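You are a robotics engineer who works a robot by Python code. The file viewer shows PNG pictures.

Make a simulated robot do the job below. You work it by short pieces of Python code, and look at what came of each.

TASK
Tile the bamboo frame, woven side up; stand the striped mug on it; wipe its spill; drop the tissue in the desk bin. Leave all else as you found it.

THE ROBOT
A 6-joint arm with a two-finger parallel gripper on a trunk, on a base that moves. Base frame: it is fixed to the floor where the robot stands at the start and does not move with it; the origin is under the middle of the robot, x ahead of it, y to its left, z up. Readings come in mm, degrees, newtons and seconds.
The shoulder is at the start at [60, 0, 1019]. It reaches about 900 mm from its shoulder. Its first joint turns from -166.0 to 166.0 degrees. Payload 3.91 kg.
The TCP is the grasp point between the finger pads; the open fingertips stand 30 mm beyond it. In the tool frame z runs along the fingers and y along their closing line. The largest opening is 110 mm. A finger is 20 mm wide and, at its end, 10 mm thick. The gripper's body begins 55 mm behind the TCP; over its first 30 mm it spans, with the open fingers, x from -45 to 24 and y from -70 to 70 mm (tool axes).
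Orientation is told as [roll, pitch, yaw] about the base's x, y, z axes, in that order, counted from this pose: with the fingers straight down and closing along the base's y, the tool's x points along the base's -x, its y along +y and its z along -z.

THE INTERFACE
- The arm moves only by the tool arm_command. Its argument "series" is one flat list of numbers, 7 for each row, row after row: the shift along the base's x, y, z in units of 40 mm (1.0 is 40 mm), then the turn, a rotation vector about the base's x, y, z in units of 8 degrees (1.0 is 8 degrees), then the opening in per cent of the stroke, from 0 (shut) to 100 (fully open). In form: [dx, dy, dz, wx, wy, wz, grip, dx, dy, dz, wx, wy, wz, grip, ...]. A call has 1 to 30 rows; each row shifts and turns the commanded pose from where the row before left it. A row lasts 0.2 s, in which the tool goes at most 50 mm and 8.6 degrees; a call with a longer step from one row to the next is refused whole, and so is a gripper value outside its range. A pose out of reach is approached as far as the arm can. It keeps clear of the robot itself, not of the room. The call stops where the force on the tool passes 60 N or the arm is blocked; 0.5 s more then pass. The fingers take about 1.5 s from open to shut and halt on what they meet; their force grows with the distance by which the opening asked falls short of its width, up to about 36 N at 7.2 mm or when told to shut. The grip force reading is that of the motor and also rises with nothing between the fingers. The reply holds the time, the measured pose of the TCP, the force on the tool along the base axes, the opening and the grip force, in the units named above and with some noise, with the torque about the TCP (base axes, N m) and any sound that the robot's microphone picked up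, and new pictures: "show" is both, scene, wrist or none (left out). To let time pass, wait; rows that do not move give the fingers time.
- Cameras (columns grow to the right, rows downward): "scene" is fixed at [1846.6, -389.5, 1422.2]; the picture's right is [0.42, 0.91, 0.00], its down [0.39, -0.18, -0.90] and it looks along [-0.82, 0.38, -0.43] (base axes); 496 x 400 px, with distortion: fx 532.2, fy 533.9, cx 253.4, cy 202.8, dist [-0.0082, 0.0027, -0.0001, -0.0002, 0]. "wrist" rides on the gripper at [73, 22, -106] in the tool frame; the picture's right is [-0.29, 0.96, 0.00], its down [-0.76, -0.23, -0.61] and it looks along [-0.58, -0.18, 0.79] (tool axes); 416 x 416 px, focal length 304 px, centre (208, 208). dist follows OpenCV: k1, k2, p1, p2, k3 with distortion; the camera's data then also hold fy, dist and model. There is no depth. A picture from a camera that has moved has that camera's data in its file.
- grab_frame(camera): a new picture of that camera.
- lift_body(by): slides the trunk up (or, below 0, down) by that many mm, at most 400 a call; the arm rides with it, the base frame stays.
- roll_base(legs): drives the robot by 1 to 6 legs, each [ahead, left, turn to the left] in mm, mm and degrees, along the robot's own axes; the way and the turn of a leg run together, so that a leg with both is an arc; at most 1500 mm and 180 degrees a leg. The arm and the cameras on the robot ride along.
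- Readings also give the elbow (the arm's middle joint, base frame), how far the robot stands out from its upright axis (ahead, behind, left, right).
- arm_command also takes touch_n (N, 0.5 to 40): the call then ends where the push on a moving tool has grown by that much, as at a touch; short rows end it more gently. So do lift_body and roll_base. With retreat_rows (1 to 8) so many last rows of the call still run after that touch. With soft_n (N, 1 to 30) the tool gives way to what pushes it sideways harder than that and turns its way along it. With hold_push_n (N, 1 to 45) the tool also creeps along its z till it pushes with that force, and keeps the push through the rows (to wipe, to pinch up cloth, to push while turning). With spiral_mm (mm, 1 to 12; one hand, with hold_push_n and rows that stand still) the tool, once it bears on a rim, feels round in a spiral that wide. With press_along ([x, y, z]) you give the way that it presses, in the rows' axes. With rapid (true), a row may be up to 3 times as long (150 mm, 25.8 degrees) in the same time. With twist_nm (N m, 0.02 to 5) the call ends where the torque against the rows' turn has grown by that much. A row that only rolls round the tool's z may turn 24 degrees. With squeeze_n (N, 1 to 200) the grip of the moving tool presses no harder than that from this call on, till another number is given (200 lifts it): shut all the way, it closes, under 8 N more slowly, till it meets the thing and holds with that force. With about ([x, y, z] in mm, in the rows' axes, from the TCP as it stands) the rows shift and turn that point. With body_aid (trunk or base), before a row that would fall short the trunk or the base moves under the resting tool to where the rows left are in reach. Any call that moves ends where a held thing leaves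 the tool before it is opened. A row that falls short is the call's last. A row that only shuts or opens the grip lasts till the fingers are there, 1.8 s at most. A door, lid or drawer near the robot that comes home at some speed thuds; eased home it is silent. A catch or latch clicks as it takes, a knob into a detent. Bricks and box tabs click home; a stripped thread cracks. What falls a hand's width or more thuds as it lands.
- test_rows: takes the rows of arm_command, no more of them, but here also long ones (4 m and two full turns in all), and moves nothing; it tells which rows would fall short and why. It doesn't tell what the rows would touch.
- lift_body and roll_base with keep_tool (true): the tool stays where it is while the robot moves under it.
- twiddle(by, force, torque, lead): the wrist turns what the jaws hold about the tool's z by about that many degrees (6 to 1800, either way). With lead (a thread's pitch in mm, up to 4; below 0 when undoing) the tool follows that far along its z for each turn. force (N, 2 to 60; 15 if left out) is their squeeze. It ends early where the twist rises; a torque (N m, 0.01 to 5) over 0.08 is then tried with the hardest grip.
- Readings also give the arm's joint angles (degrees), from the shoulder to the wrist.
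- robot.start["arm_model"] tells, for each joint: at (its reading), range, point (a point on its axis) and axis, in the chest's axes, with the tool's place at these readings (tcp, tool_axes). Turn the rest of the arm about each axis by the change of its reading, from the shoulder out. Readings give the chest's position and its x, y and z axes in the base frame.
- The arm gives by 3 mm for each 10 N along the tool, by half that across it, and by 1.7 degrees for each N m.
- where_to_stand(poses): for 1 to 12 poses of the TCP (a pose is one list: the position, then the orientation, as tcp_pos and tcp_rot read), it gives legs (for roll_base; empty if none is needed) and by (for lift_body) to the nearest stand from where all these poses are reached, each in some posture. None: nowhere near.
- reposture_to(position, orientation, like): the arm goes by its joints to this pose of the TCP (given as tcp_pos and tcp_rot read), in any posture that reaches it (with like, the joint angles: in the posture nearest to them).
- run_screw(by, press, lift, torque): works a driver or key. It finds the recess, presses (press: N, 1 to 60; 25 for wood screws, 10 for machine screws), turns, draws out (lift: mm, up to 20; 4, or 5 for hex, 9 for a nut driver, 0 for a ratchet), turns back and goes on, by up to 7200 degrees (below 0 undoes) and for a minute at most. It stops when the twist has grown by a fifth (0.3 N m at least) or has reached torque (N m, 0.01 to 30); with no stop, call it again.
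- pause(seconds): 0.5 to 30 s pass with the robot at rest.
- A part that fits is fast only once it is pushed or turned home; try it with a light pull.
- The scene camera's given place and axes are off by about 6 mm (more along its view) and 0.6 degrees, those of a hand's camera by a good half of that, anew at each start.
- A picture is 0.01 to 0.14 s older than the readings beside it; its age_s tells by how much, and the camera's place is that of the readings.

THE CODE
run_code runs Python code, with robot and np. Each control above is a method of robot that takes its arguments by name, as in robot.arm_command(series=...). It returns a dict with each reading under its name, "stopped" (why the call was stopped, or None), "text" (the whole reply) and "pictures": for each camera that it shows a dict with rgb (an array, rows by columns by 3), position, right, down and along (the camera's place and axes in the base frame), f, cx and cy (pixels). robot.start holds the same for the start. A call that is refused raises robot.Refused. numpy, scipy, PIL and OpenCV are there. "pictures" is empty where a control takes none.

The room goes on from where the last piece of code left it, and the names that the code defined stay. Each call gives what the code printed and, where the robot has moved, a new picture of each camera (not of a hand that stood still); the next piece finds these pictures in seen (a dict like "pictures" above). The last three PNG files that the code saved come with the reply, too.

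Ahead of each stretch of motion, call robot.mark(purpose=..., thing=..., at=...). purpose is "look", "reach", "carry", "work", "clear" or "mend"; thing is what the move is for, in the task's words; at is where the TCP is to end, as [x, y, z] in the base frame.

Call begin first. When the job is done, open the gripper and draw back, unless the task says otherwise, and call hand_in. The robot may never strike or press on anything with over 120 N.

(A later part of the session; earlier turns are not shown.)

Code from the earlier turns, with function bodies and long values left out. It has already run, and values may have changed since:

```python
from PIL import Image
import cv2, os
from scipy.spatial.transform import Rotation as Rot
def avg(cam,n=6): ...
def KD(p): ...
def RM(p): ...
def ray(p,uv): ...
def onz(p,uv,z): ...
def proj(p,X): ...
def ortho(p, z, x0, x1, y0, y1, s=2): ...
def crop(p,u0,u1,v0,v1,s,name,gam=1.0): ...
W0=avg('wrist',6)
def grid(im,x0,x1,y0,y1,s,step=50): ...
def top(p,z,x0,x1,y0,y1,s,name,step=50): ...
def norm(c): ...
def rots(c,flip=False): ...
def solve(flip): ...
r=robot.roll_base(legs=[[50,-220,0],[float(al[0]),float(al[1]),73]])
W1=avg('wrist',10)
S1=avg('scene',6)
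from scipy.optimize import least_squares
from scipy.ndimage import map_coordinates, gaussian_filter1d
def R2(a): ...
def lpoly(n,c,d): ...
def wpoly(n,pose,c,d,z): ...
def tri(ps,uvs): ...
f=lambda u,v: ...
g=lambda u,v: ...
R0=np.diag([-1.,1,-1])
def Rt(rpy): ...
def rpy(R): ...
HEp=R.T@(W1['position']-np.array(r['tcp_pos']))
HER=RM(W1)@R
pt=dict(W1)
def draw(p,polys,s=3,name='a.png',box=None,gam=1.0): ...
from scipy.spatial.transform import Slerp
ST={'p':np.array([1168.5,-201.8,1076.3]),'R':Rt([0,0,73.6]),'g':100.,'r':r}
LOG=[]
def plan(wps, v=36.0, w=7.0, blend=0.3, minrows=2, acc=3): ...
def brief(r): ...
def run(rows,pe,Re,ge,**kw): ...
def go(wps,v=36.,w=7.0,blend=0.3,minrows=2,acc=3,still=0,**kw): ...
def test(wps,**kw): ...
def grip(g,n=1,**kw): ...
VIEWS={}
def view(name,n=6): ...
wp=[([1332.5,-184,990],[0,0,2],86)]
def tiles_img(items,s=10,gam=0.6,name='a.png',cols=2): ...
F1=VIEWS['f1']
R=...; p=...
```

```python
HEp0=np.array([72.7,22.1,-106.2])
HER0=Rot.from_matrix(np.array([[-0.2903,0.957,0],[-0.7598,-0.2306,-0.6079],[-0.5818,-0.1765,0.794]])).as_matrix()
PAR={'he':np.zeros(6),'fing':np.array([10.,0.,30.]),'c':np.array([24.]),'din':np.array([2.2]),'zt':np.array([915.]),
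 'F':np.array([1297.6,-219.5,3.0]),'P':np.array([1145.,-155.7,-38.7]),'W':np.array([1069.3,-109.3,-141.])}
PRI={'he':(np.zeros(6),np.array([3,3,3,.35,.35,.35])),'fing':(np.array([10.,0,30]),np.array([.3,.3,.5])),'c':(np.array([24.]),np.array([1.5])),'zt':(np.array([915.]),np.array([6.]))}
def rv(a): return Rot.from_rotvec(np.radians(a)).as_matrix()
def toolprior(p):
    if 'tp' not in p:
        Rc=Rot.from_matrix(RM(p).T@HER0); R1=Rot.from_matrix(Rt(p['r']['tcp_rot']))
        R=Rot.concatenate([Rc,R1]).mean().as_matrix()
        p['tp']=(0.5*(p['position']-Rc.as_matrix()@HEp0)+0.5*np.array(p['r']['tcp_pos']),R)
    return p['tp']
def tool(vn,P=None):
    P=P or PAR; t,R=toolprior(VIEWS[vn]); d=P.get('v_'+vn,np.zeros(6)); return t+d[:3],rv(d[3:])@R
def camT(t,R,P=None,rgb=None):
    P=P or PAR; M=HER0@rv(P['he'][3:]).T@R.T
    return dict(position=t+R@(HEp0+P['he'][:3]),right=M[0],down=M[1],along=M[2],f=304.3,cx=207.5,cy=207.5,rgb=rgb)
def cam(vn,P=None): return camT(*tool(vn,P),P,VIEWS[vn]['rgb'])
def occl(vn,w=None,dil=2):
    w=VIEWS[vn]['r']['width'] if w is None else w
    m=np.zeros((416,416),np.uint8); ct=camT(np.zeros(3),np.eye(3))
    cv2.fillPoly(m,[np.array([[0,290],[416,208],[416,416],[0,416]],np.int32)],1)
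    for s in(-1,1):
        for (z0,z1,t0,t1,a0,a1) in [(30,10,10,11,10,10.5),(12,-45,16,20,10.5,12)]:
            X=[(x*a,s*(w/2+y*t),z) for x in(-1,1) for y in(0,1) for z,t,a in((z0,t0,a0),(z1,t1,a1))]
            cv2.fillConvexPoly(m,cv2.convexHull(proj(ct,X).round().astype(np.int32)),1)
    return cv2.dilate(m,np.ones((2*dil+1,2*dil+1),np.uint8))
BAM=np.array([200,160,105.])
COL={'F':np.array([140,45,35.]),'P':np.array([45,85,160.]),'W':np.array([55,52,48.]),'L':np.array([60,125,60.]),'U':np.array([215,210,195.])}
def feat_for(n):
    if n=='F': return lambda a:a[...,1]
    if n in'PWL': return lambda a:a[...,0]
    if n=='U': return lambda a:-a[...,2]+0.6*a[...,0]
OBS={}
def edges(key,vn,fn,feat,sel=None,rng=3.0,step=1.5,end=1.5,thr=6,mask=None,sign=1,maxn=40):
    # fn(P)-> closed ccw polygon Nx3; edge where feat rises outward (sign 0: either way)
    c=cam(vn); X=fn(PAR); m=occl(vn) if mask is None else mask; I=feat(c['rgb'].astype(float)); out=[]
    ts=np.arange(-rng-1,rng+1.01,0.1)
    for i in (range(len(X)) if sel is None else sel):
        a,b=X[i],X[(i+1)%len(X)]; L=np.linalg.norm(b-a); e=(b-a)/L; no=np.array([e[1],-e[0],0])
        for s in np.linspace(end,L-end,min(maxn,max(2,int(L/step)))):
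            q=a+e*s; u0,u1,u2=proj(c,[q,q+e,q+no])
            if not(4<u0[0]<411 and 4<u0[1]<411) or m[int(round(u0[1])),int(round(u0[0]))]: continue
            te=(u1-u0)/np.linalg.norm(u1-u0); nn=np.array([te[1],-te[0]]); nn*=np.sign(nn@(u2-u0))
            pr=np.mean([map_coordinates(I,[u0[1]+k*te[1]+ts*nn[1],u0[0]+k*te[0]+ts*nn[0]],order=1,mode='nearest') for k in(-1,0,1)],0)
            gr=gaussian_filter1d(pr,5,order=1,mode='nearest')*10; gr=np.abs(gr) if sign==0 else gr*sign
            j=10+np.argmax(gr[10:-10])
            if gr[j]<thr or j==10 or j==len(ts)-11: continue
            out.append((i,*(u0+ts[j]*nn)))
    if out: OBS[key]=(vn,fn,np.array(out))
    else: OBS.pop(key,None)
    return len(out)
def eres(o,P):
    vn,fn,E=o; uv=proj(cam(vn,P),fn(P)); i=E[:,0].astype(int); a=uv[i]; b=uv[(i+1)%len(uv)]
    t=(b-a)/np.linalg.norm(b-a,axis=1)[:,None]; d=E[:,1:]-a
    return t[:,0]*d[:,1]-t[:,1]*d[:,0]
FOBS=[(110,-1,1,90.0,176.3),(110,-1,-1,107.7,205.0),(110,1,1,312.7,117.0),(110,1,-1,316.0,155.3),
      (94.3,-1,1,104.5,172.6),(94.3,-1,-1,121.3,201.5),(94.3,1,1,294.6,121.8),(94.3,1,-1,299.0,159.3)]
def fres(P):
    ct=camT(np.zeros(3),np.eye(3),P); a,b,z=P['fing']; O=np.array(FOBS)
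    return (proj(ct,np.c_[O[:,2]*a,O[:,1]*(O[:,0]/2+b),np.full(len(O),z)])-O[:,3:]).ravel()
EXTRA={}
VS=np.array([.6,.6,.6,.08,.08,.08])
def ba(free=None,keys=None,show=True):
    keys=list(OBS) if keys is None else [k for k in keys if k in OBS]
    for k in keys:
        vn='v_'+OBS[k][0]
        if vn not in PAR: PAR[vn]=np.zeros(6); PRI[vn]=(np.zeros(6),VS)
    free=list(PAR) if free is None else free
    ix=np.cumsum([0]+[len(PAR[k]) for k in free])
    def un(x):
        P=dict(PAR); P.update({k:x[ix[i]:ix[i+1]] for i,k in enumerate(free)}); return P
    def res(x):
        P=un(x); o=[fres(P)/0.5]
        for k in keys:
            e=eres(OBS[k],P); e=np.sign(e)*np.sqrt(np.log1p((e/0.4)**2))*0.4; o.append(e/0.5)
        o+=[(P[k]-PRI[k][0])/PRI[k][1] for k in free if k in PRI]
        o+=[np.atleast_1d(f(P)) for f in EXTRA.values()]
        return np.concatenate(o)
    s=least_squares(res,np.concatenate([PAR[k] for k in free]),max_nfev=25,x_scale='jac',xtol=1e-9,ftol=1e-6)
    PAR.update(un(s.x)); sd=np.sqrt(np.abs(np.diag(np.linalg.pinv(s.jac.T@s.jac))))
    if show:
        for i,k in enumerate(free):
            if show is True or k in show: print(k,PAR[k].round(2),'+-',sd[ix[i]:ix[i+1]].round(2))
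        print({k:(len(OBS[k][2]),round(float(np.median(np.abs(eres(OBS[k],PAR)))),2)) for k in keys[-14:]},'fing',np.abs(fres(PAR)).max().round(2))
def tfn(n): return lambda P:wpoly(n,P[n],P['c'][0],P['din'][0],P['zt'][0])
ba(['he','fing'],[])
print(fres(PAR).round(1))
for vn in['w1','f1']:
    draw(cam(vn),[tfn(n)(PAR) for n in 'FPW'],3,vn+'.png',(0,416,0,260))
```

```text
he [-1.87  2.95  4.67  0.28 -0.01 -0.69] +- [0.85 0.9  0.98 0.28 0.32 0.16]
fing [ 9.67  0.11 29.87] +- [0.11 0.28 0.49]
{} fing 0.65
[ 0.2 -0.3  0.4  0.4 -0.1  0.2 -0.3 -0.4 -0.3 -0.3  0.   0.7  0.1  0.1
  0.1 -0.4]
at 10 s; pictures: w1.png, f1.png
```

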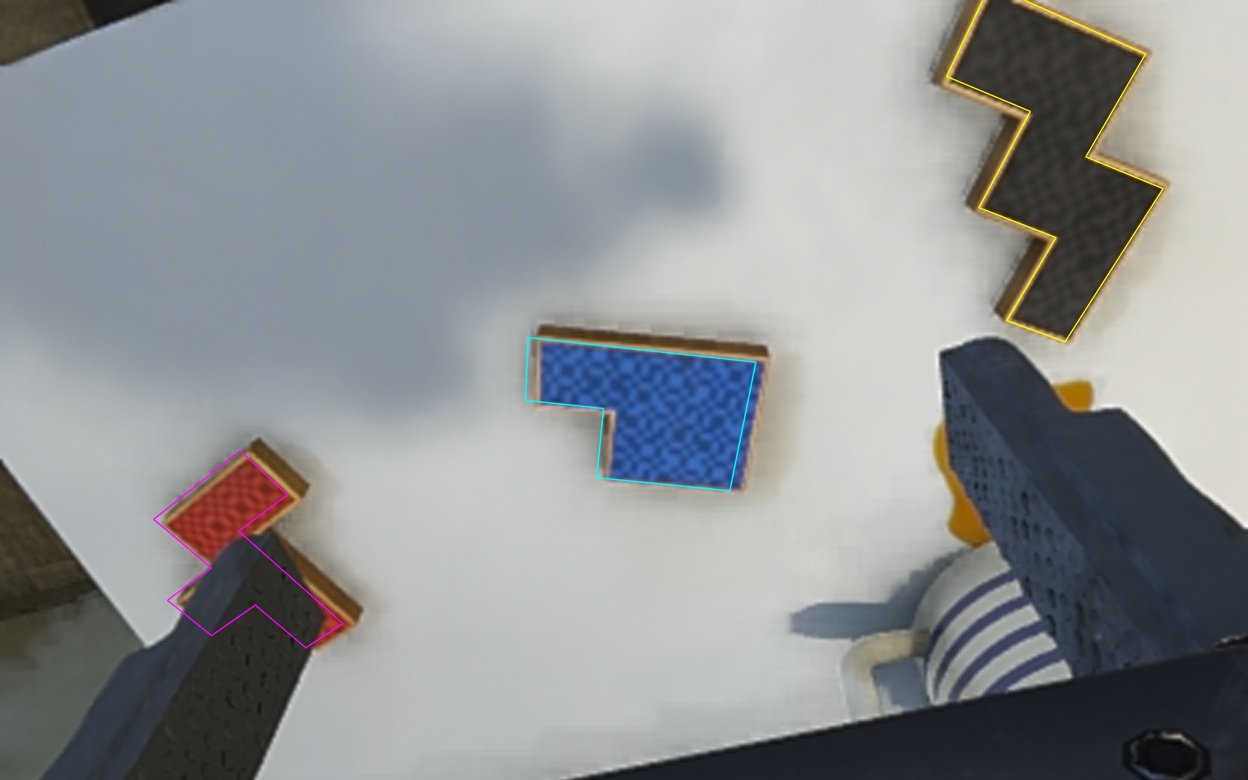

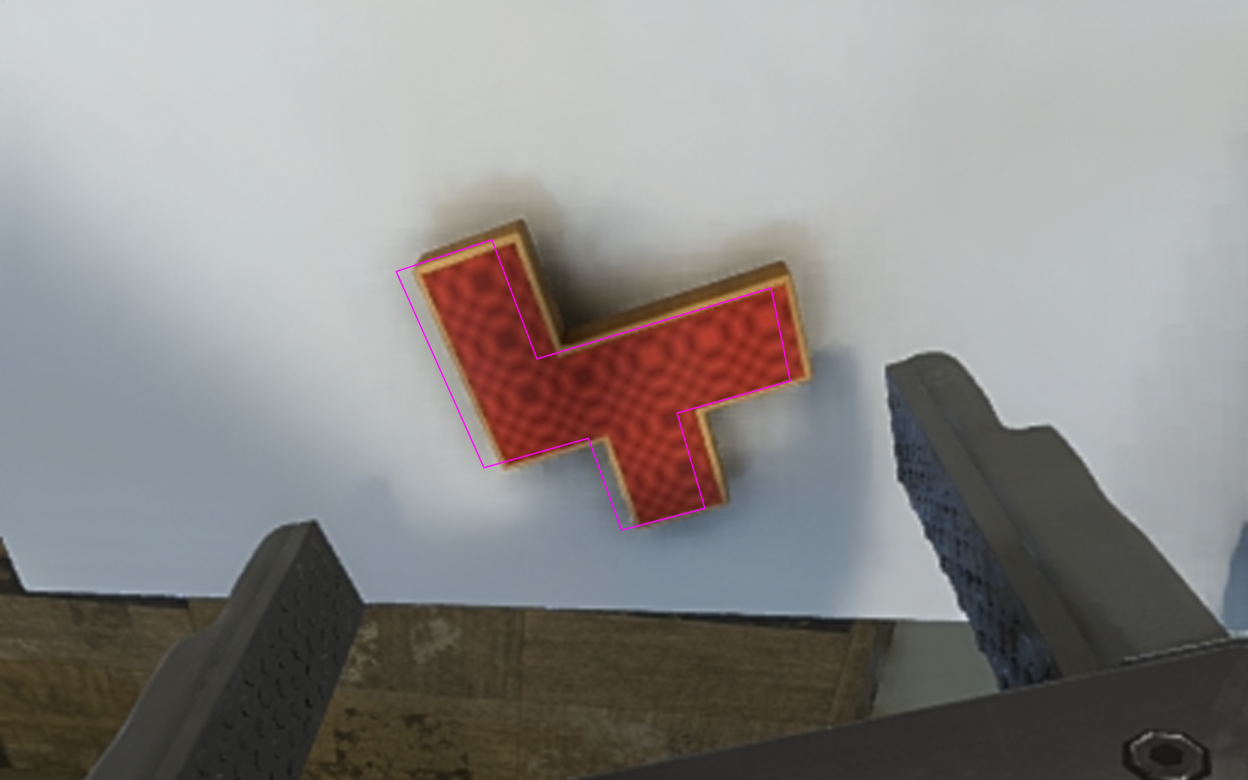

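```python
def colmask(n,a):
    a=a.astype(float); R_,G_,B_=a[...,0],a[...,1],a[...,2]
    if n=='F': return (R_>1.9*G_)&(R_>45)&(G_<1.7*B_+5)
    if n=='P': return (B_>1.9*R_)&(B_>70)
    if n=='L': return (G_>1.3*R_)&(G_>1.3*B_)
    if n=='W': return (a.max(-1)<85)&(R_<1.4*B_)&(R_>0.8*B_)
def coarse(n,vn,key=None,rad=12,z=None):
    key=key or n; z=PAR['zt'][0] if z is None else z
    c=cam(vn); X=wpoly(n,PAR[key],PAR['c'][0],PAR['din'][0],z); m=X.mean(0); s=3; h=75
    b=(m[0]-h,m[0]+h+.01,m[1]-h-.01,m[1]+h)
    c['rgb']=((colmask(n,c['rgb'])*2.-1)*(1-occl(vn))).astype(np.float32)
    O=ortho(c,z,*b,s); best=None
    for da in np.arange(-6,6.1,1):
        Y=(X[:,:2]-m[:2])@R2(da).T+m[:2]
        T=np.zeros(O.shape,np.float32); cv2.fillPoly(T,[np.c_[(Y[:,0]-b[0])*s-.5,(b[3]-Y[:,1])*s-.5].round().astype(np.int32)],1)
        k=rad*s; C=cv2.matchTemplate(O,T[k:-k,k:-k],cv2.TM_CCORR); j,i=np.unravel_index(C.argmax(),C.shape)
        if best is None or C.max()>best[0]: best=(C.max(),da,(i-k)/s,-(j-k)/s)
    _,da,dx,dy=best; o=R2(da)@(PAR[key][:2]-m[:2])+m[:2]+[dx,dy]; PAR[key]=np.r_[o,PAR[key][2]+da]; return best
for n,vn in[('F','f1'),('P','w1'),('W','w1')]: print(coarse(n,vn))
for it in range(2):
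    for n,vn in[('F','f1'),('F','w1'),('P','w1'),('W','w1')]: edges(n+vn,vn,tfn(n),feat_for(n),rng=3 if it==0 else 1.5)
    ba(show=it==1)
draw(cam('f1'),[tfn('F')(PAR),wpoly('F',PAR['F'],PAR['c'][0],0.75,PAR['zt'][0]),wpoly('F',PAR['F'],PAR['c'][0],0.75,PAR['zt'][0]-10)],9,'a.png',(130,280,65,185))
draw(cam('w1'),[tfn('F')(PAR),wpoly('F',PAR['F'],PAR['c'][0],0.75,PAR['zt'][0]),wpoly('F',PAR['F'],PAR['c'][0],0.75,PAR['zt'][0]-10)],10,'b.png',(45,130,135,225))
```

```text
(np.float32(17164.81), np.float64(1.0), np.float64(0.3333333333333333), np.float64(4.333333333333333))
(np.float32(16615.273), np.float64(2.0), np.float64(-2.6666666666666665), np.float64(1.6666666666666667))
(np.float32(13438.706), np.float64(1.0), np.float64(-0.3333333333333333), np.float64(-1.0))
he [-2.9   2.96  4.05  0.29  0.45 -0.7 ] +- [0.57 0.42 0.84 0.13 0.16 0.11]
fing [ 9.65  0.13 29.86] +- [0.1  0.25 0.49]
c [23.84] +- [0.13]
din [2.08] +- [0.03]
zt [910.68] +- [1.42]
F [1299.9  -216.46    4.01] +- [0.7  0.5  0.15]
P [1143.19 -153.42  -37.79] +- [0.63 0.66 0.2 ]
W [1066.97 -108.11 -140.35] +- [0.92 0.89 0.16]
v_f1 [-0.16 -0.08 -0.23  0.    0.02  0.01] +- [0.54 0.54 0.48 0.08 0.08 0.08]
v_w1 [ 0.17  0.08  0.27 -0.01 -0.01 -0.  ] +- [0.54 0.54 0.49 0.08 0.08 0.08]
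{'Ff1': (174, 0.09), 'Fw1': (73, 0.09), 'Pw1': (141, 0.1), 'Ww1': (162, 0.02)} fing 0.68
at 10 s; pictures: a.png, b.png
```

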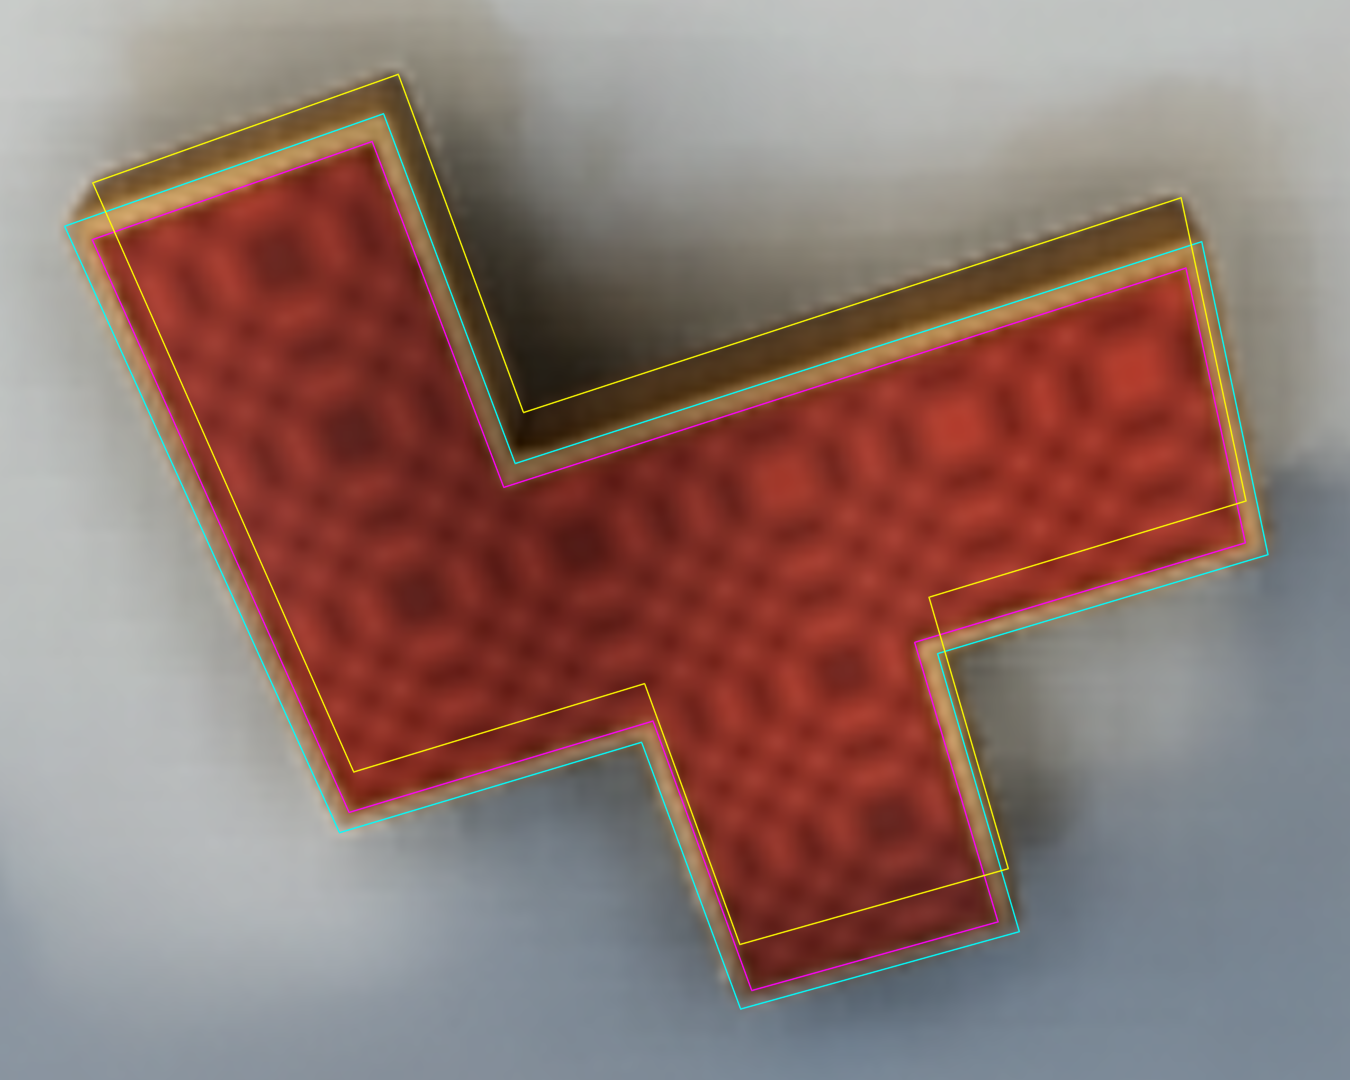

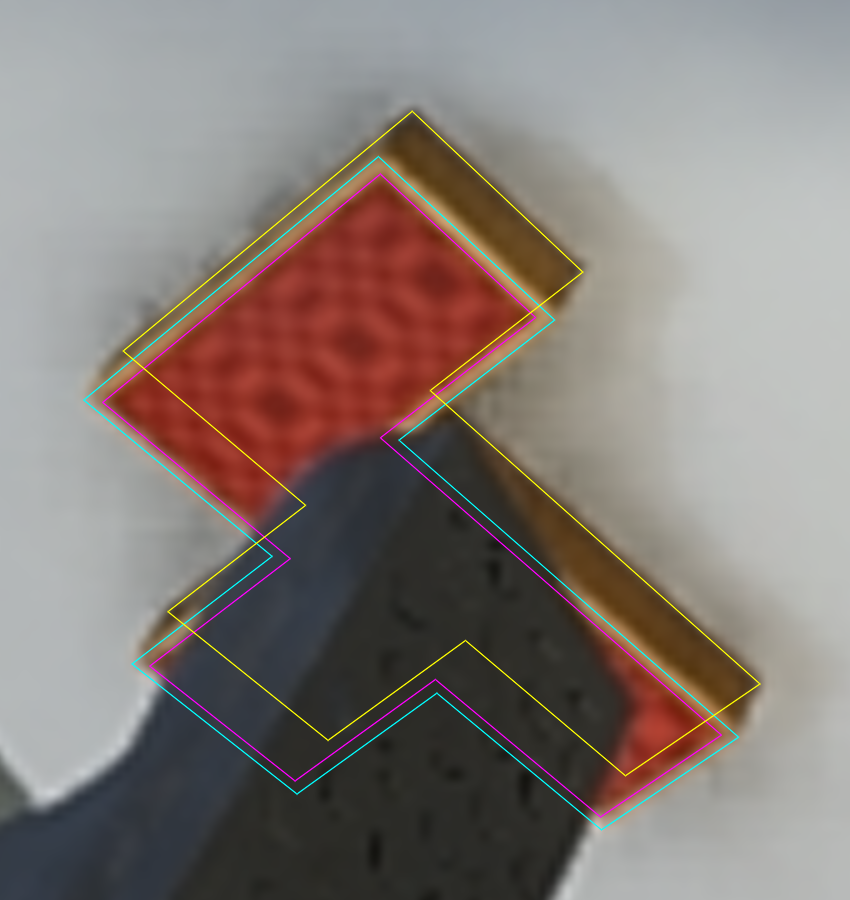

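```python
print(tool('f1'))
go([([1334.3,-178.3,933.3],[0,0,4],74)],v=20)
p=view('f2')
print(coarse('F','f2',rad=6)); PAR['F']=np.array([1299.9,-216.46,4.01])
for it in range(2):
    edges('Ff2','f2',tfn('F'),feat_for('F'),rng=4 if it==0 else 1.5); ba(show=it==1)
t,R=tool('f2'); print(t,rpy(R)); print(PAR['F'][:2]+R2(PAR['F'][2])@np.array([1.5,1.5])*PAR['c'][0])
draw(cam('f2'),[tfn('F')(PAR),wpoly('F',PAR['F'],PAR['c'][0],0.6,PAR['zt'][0]),wpoly('F',PAR['F'],PAR['c'][0],0.6,PAR['zt'][0]-10)],7,'a.png',(100,320,80,240))
```

```text
(array([1330.82789969, -184.12787739,  991.94699687]), array([[-9.99354293e-01, -3.59210036e-02,  8.23478814e-04],
       [-3.59195960e-02,  9.99353297e-01,  1.66471573e-03],
       [-8.82744528e-04,  1.63406178e-03, -9.99998275e-01]]))
{'stopped': None, 'time_s': 10.9, 'tcp_pos': [1332.2, -179.0, 933.6], 'tcp_rot': [0.0, 0.2, 3.8], 'wrist_force': [0.0, -0.5, 0.0], 'moment': [0.02, 0.02, 0.02], 'width': 82.9, 'finger_force': 0.1, 'joint angles': [47.9, 48.9, 0.0, 60.6, 0.1, 70.6, 21.9], "joints allow a turn about the tool's z of": [150.0, -190.0], 'chest position': [809.4, -480.4, 1018.1]}
   cmd [1334.3 -178.3  933.3] [0. 0. 4.]
(np.float32(18134.244), np.float64(0.0), np.float64(-0.6666666666666666), np.float64(-0.3333333333333333))
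he [-3.14  3.07  3.8   0.3   0.58 -0.67] +- [0.49 0.37 0.82 0.11 0.12 0.11]
fing [ 9.64  0.17 29.86] +- [0.1  0.25 0.49]
c [23.89] +- [0.11]
din [2.04] +- [0.03]
zt [909.46] +- [1.12]
F [1300.3  -216.87    3.99] +- [0.54 0.4  0.12]
P [1143.01 -153.54  -37.8 ] +- [0.58 0.54 0.2 ]
W [1066.45 -108.07 -140.43] +- [0.81 0.74 0.16]
v_f1 [ 0.14 -0.31 -0.75 -0.    0.   -0.01] +- [0.41 0.4  0.38 0.08 0.08 0.07]
v_w1 [-0.05 -0.1   0.13 -0.02  0.01 -0.01] +- [0.51 0.52 0.47 0.08 0.07 0.07]
v_f2 [-0.09  0.42  0.68  0.    0.01  0.02] +- [0.4  0.41 0.44 0.08 0.08 0.07]
{'Ff1': (174, 0.05), 'Fw1': (73, 0.09), 'Pw1': (141, 0.12), 'Ww1': (162, 0.06), 'Ff2': (174, 0.09)} fing 0.7
[1331.59252667 -178.51615533  934.15910647] [-0.02349794  0.18134628  3.81221919]
[1333.56384821 -178.616519  ]
at 11 s; pictures: scene, wrist, a.png
```

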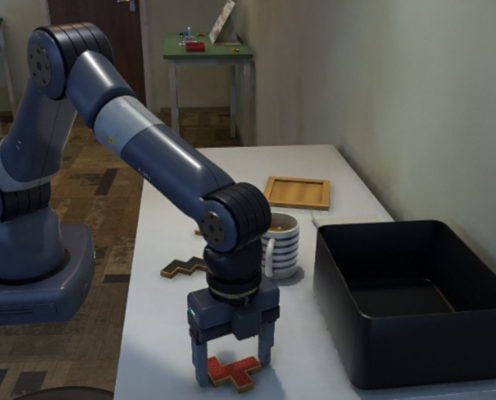

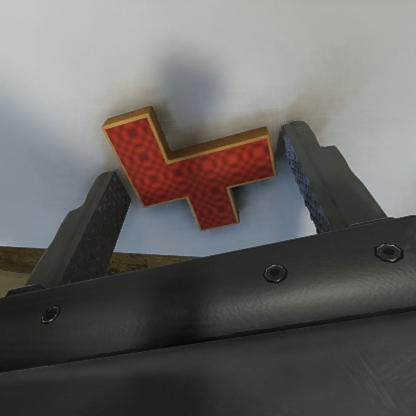

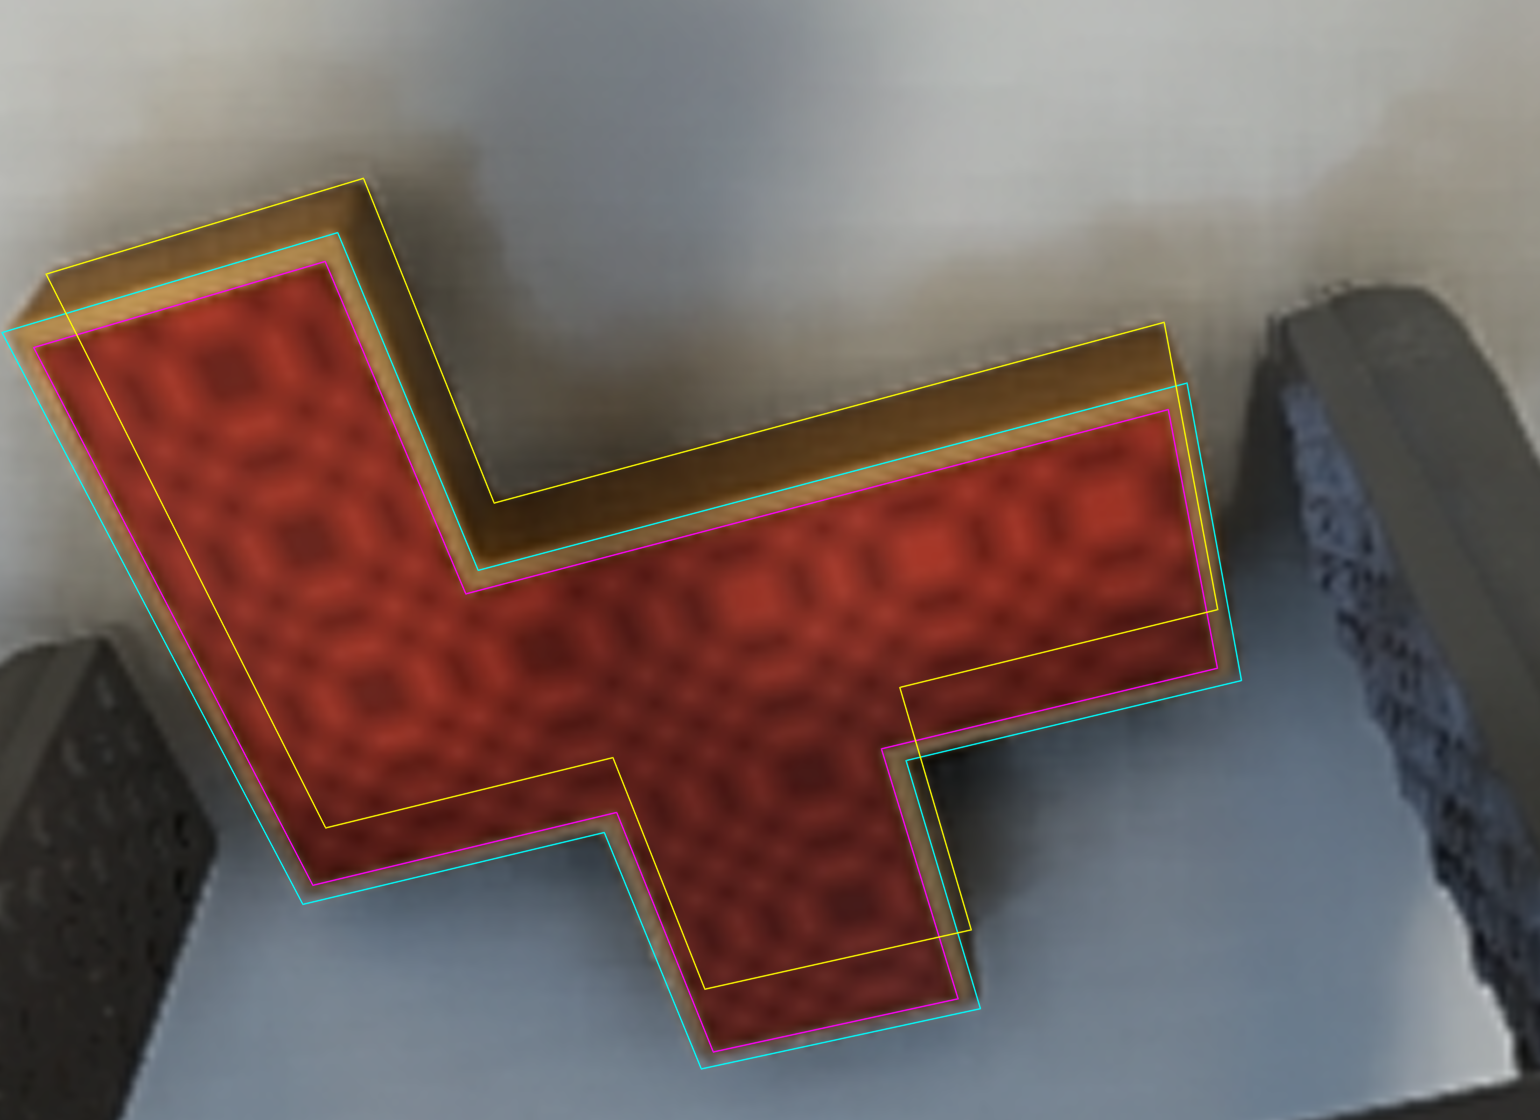

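```python
r=grip(0,squeeze_n=16)
if 64<r['width']<73:
    view('f3')
    wp=[([1325,-176,990],[0,0,2],None),([1040,-125,1010],[0,0,-17],None),([866,170,985],[0,0,-33.5],None)]
    test(wp,v=42)
    robot.mark(purpose='carry',thing='red tile',at=[866,170,939])
    go(wp,v=42)
    p=view('f4'); top(cam('f4'),910,760,1000,60,320,5,'a.png',20); crop(p,0,416,0,300,3,'b.png')
```

```text
{'stopped': None, 'time_s': 12.2, 'tcp_pos': [1332.6, -179.2, 934.7], 'tcp_rot': [-0.1, 0.5, 3.8], 'wrist_force': [0.3, -0.2, -0.2], 'mean force': [-0.01, 0.0, 0.08], 'moment': [0.01, -0.01, -0.01], 'width': 70.7, 'finger_force': 13.3, 'joint angles': [47.9, 49.0, 0.0, 60.2, 0.0, 71.0, 21.9], "joints allow a turn about the tool's z of": [150.0, -190.0], 'chest position': [809.4, -480.4, 1018.1]}
   cmd [1334.3 -178.3  933.3] [0. 0. 4.]
19 every row is in reach
{'stopped': None, 'time_s': 17.1, 'tcp_pos': [865.3, 169.7, 984.5], 'tcp_rot': [-0.1, 0.0, -33.6], 'wrist_force': [-0.8, -0.7, -0.4], 'moment': [-0.02, -0.02, 0.02], 'width': 70.7, 'finger_force': 13.8, 'joint angles': [-12.5, 51.0, 0.0, 47.5, 0.0, 81.5, 119.7], "joints allow a turn about the tool's z of": [50.0, -290.0], 'chest position': [808.4, -478.3, 1018.4]}
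   cmd [866. 170. 985.] [  0.    0.  -33.5]
at 17 s; pictures: scene, wrist, a.png, b.png
```

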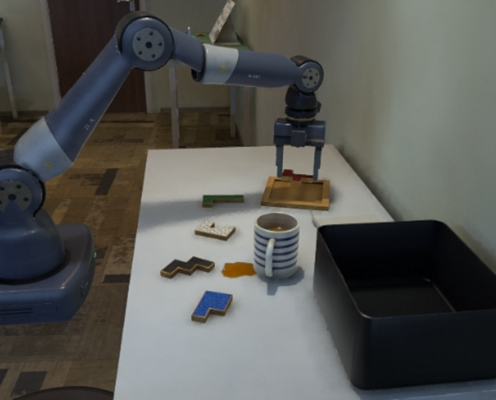

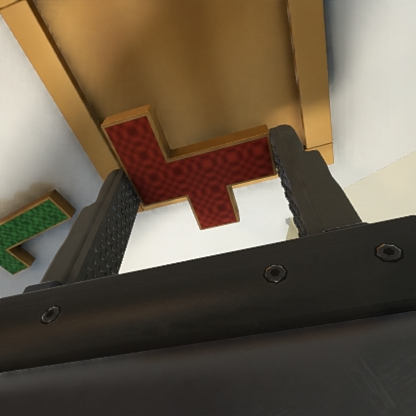

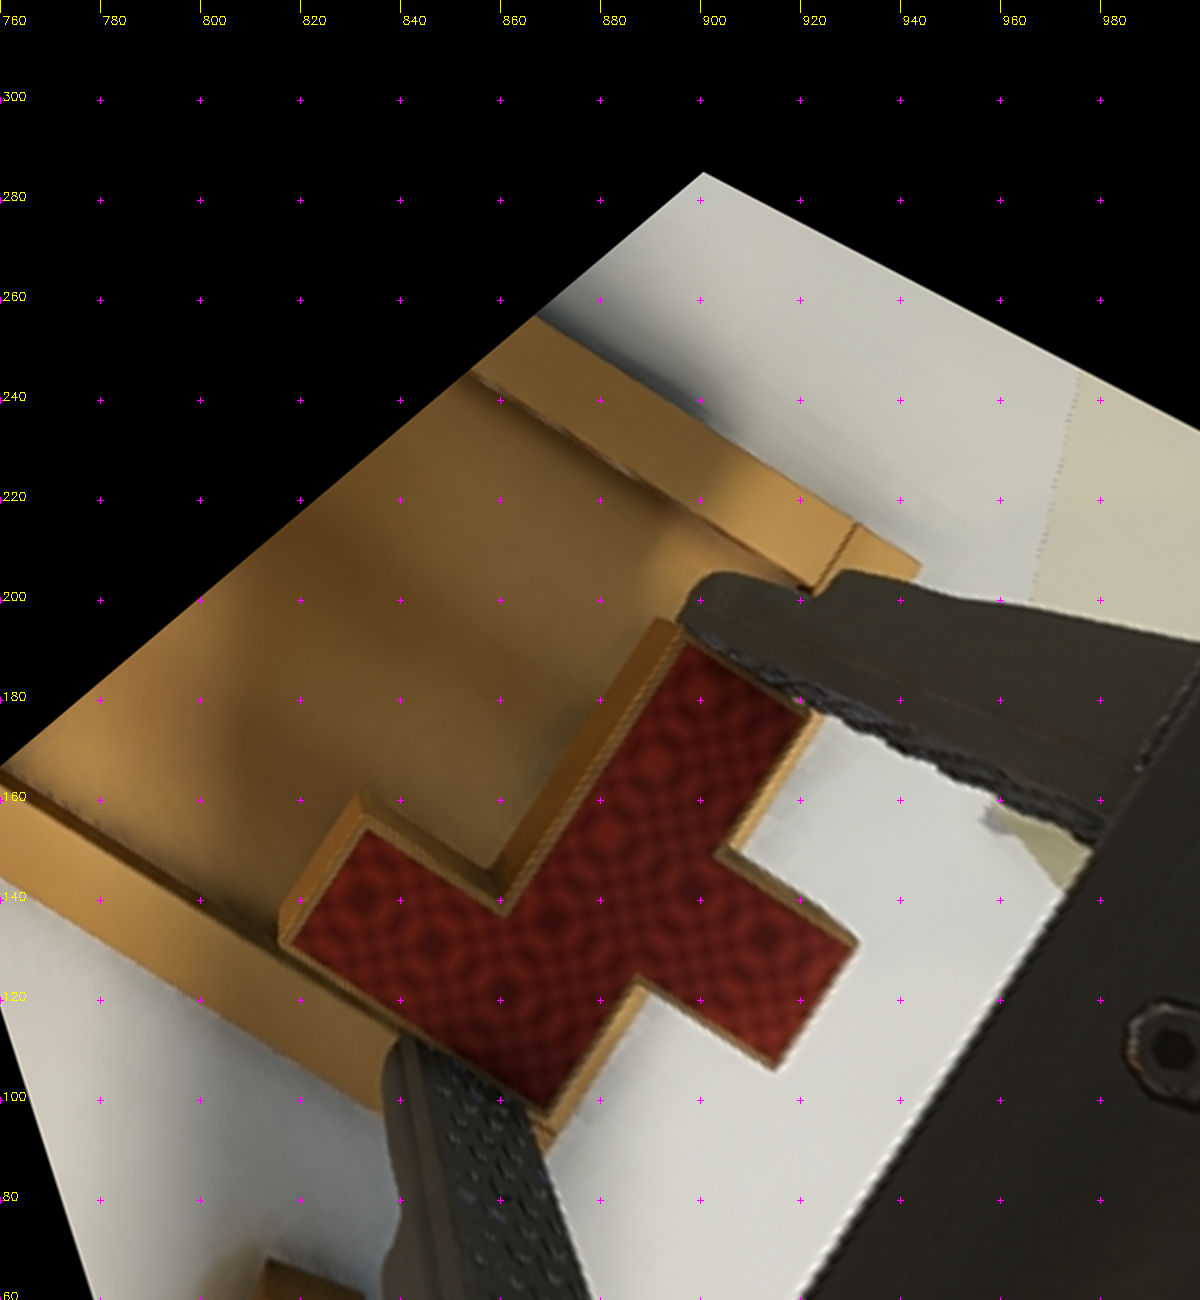

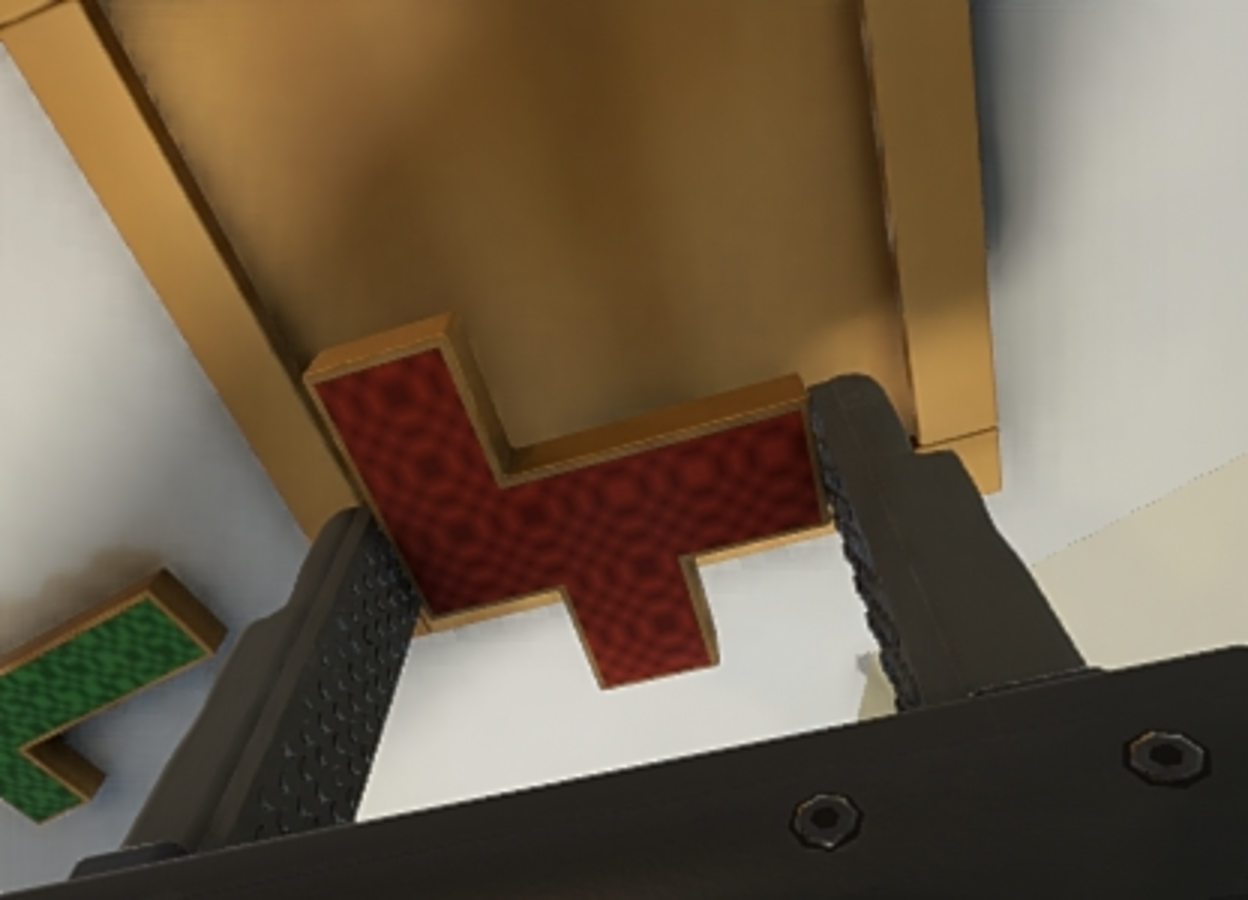

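```python
PAR.update(fr=np.array([845.,183.,-32.5]),fab=np.array([60.8,75.8]),zr=np.array([910.]),L=np.array([776.,-22.,-23.]))
PRI['zr']=(np.array([910.]),np.array([3.])); PRI['c']=(np.array([24.]),np.array([.1]))
PRI['fab']=(np.array([60.8,75.8]),np.array([.6,5]))
def fsq(P,h,z,key='fr'):
    X=np.array([[-h,-h],[h,-h],[h,h],[-h,h]])@R2(P[key][2]).T+P[key][:2]; return np.c_[X,np.full(4,z)]
def ffn(i,key='fr'): return lambda P:fsq(P,P['fab'][i],P['zr'][0],key)
GP={'F':(1.5,1.5)}
def handpoly(n,P,d,dz=0,key=None):
    h=P[key or 'h'+n]; X=(lpoly(n,P['c'][0],d)-np.array(GP[n])*P['c'][0])@R2(h[5]).T
    return np.c_[X,np.full(len(X),dz)]@rv([h[3],h[4],0]).T+h[:3]
def hfn(n,vn,d=None,dz=0,key=None):
    def f(P):
        t,R=tool(vn,P); return t+handpoly(n,P,P['din'][0] if d is None else d,dz,key)@(R@R0).T
    return f
def hmask(n,vn,key=None):
    m=np.zeros((416,416),np.uint8)
    for dz in np.linspace(0,-10,8): cv2.fillPoly(m,[proj(cam(vn),hfn(n,vn,0.5,dz,key)(PAR)).round().astype(np.int32)],1)
    return cv2.dilate(m,np.ones((5,5),np.uint8))|occl(vn)
PAR['hF']=np.array([2,0,-24.7,0,0,0.]); PRI['hF']=(PAR['hF'].copy(),np.array([3,.3,2,1,1,1]))
def frame_edges(vn,mask=None,rng=3,key='fr',inner=True):
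    mask=occl(vn) if mask is None else mask
    c=cam(vn)['position']; l=R2(-PAR[key][2])@(c[:2]-PAR[key][:2]); off=np.array([-l[1],l[0],l[1],-l[0]])
    a=edges('fo'+vn,vn,ffn(1,key),lambda a:a[...,2]-0.6*a[...,0],sel=[i for i in range(4) if off[i]<PAR['fab'][1]-3],rng=rng,mask=mask,step=3,end=3)
    b=edges('fi'+vn,vn,ffn(0,key),lambda a:a[...,0],sel=[i for i in range(4) if off[i]<PAR['fab'][0]-15],rng=rng,mask=mask,step=3,end=3) if inner else 0
    return a,b
for it in range(3):
    rg=[5,2.5,1.5][it]
    for vn in('f3','f4'): edges('hF'+vn,vn,hfn('F',vn),feat_for('F'),rng=min(rg,2))
    print(frame_edges('f4',hmask('F','f4'),rg))
    ba(['hF','fr','fab','zr'],show=False)
print(coarse('L','f4'))
for it in range(2):
    edges('Lf4','f4',tfn('L'),feat_for('L'),rng=[2.5,1.5][it]); ba(show=it==1)
draw(cam('f4'),[hfn('F','f4')(PAR),ffn(0)(PAR),ffn(1)(PAR),fsq(PAR,PAR['fab'][0],PAR['zr'][0]-6),tfn('L')(PAR)],4,'a.png',(0,360,0,290),0.7)
crop(VIEWS['f4'],0,120,0,130,9,'b.png',0.7)
```

```text
(48, 34)
(0, 0)
(0, 0)
(np.float32(12733.448), np.float64(1.0), np.float64(1.0), np.float64(-6.333333333333333))
he [-3.09  3.29  3.78  0.36  0.56 -0.64] +- [0.46 0.31 0.74 0.09 0.12 0.1 ]
fing [ 9.65  0.2  29.83] +- [0.1  0.23 0.48]
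c [23.93] +- [0.07]
din [2.03] +- [0.02]
zt [909.01] +- [0.9]
F [1300.49 -216.92    3.97] +- [0.49 0.39 0.12]
P [1142.88 -153.39  -37.83] +- [0.52 0.52 0.2 ]
W [1066.19 -107.83 -140.47] +- [0.69 0.66 0.16]
v_f1 [ 0.23 -0.25 -0.88 -0.   -0.   -0.01] +- [0.4  0.39 0.37 0.08 0.08 0.07]
v_w1 [-0.28 -0.17  0.13 -0.02  0.04 -0.02] +- [0.48 0.48 0.42 0.08 0.07 0.07]
v_f2 [0.04 0.43 0.42 0.01 0.01 0.02] +- [0.39 0.4  0.39 0.08 0.07 0.07]
fr [ 1.70848290e+08 -1.11529363e+08 -5.39437474e+07] +- [0. 0. 0.]
fab [60.8 75.8] +- [0.6 5. ]
zr [910.] +- [3.]
L [778.35 -30.85 -20.89] +- [0.8  1.09 0.19]
hF [  1.46  -0.04 -25.07  -0.23  -0.5    0.29] +- [0.35 0.14 0.76 0.25 0.19 0.14]
v_f3 [ 0.  0. -0. -0.  0. -0.] +- [0.6  0.6  0.6  0.08 0.08 0.08]
v_f4 [ 0.    0.    0.39 -0.04  0.01  0.  ] +- [0.6  0.6  0.5  0.07 0.08 0.08]
{'Ff1': (174, 0.05), 'Fw1': (73, 0.09), 'Pw1': (141, 0.12), 'Ww1': (162, 0.08), 'Ff2': (174, 0.08), 'hFf3': (152, 0.09), 'hFf4': (123, 0.09), 'Lf4': (100, 0.09)} fing 0.7
at 17 s; pictures: a.png, b.png
```

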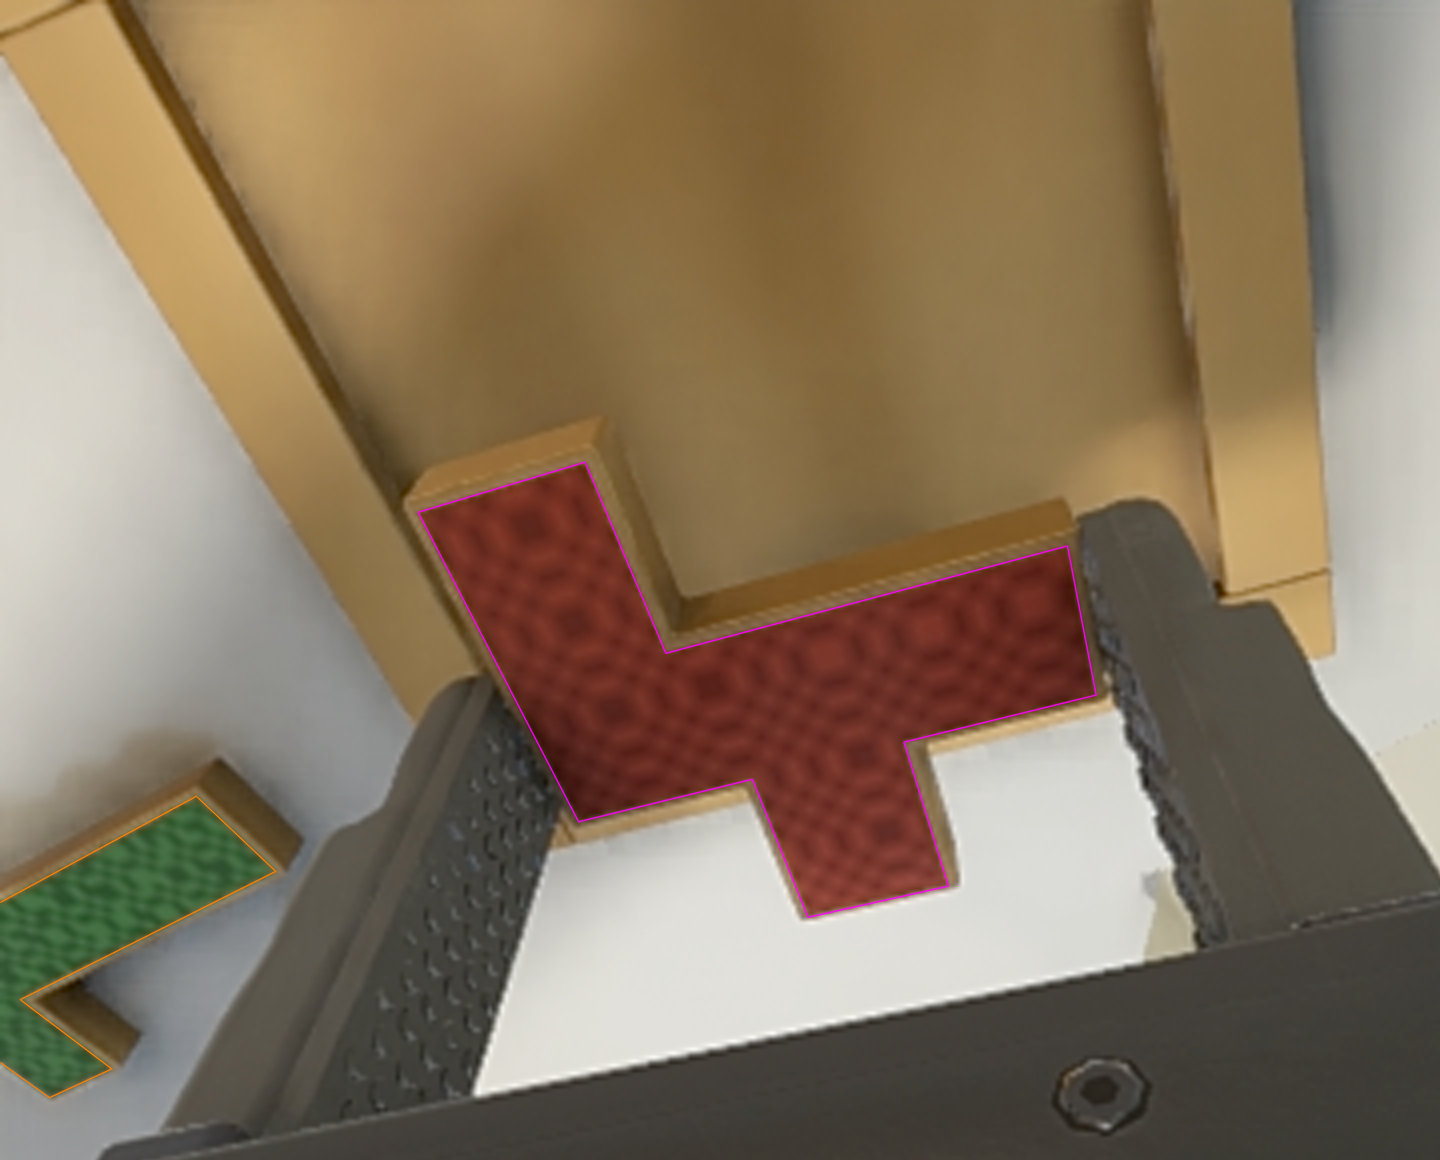

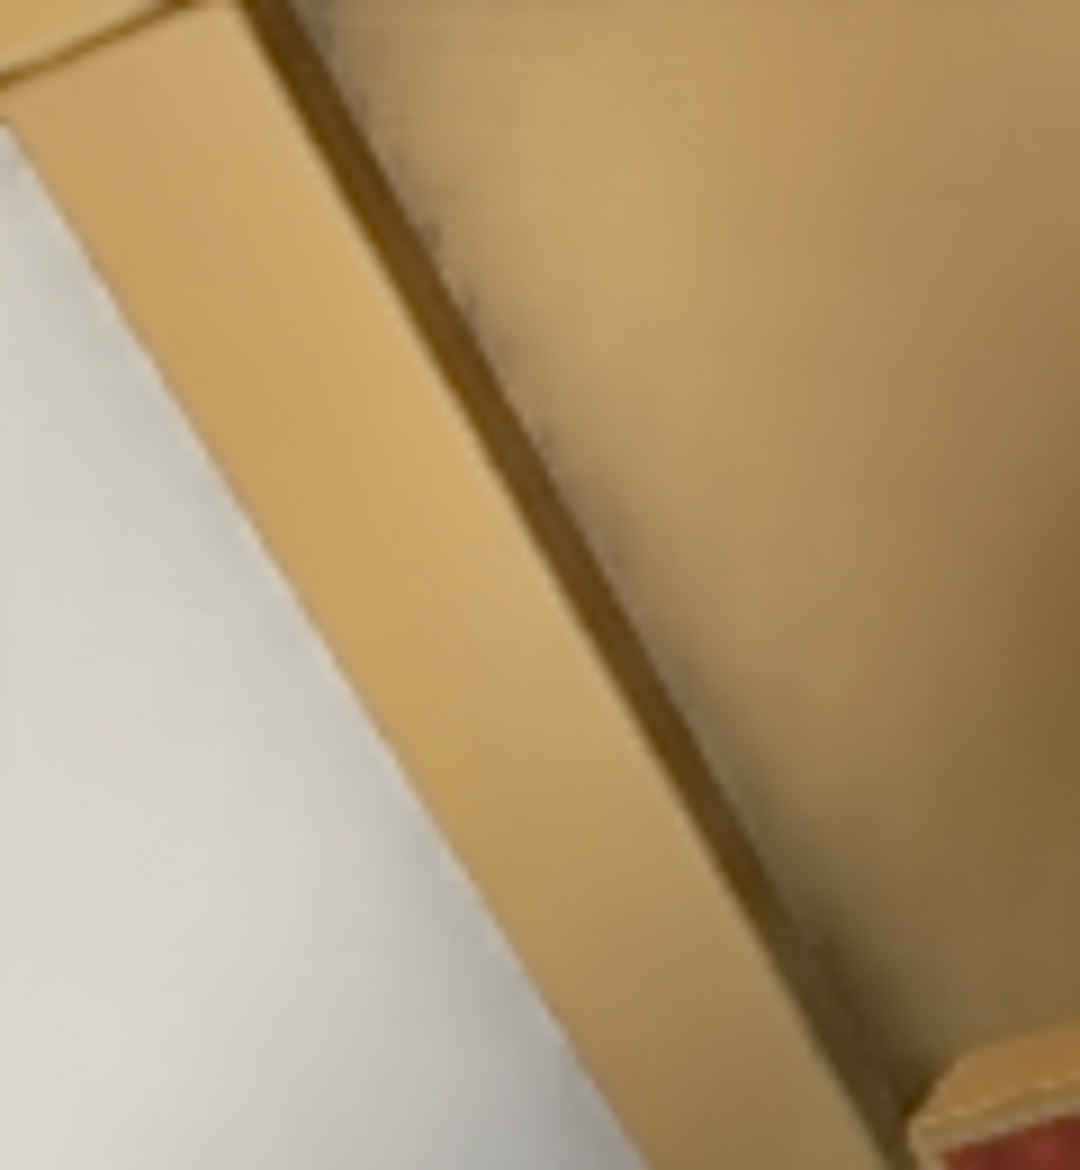

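```python
PAR['fr']=np.array([839.3,182.3,-32.]); PRI['fr']=(PAR['fr'].copy(),np.array([10,10,5.]))
for it in range(3):
    print(frame_edges('f4',hmask('F','f4'),[4,2.5,1.5][it]))
    ba(['fr','fab','zr'],['fof4','fif4'],show=it==2)
draw(cam('f4'),[hfn('F','f4')(PAR),ffn(0)(PAR),ffn(1)(PAR),fsq(PAR,PAR['fab'][0],PAR['zr'][0]-6)],4,'a.png',(0,360,0,250),0.7)
draw(cam('f4'),[hfn('F','f4')(PAR),ffn(0)(PAR),ffn(1)(PAR),fsq(PAR,PAR['fab'][0],PAR['zr'][0]-6)],10,'b.png',(0,100,0,80),0.7)
draw(cam('f4'),[hfn('F','f4')(PAR),ffn(0)(PAR),ffn(1)(PAR),fsq(PAR,PAR['fab'][0],PAR['zr'][0]-6)],10,'c.png',(250,350,90,190),0.7)
```

```text
(54, 56)
(54, 48)
(53, 42)
fr [839.85 183.53 -32.31] +- [0.23 0.4  0.08]
fab [60.7  76.41] +- [0.51 0.65]
zr [909.2] +- [1.51]
{'fof4': (53, 0.1), 'fif4': (42, 0.1)} fing 0.7
at 17 s; pictures: a.png, b.png, c.png
```

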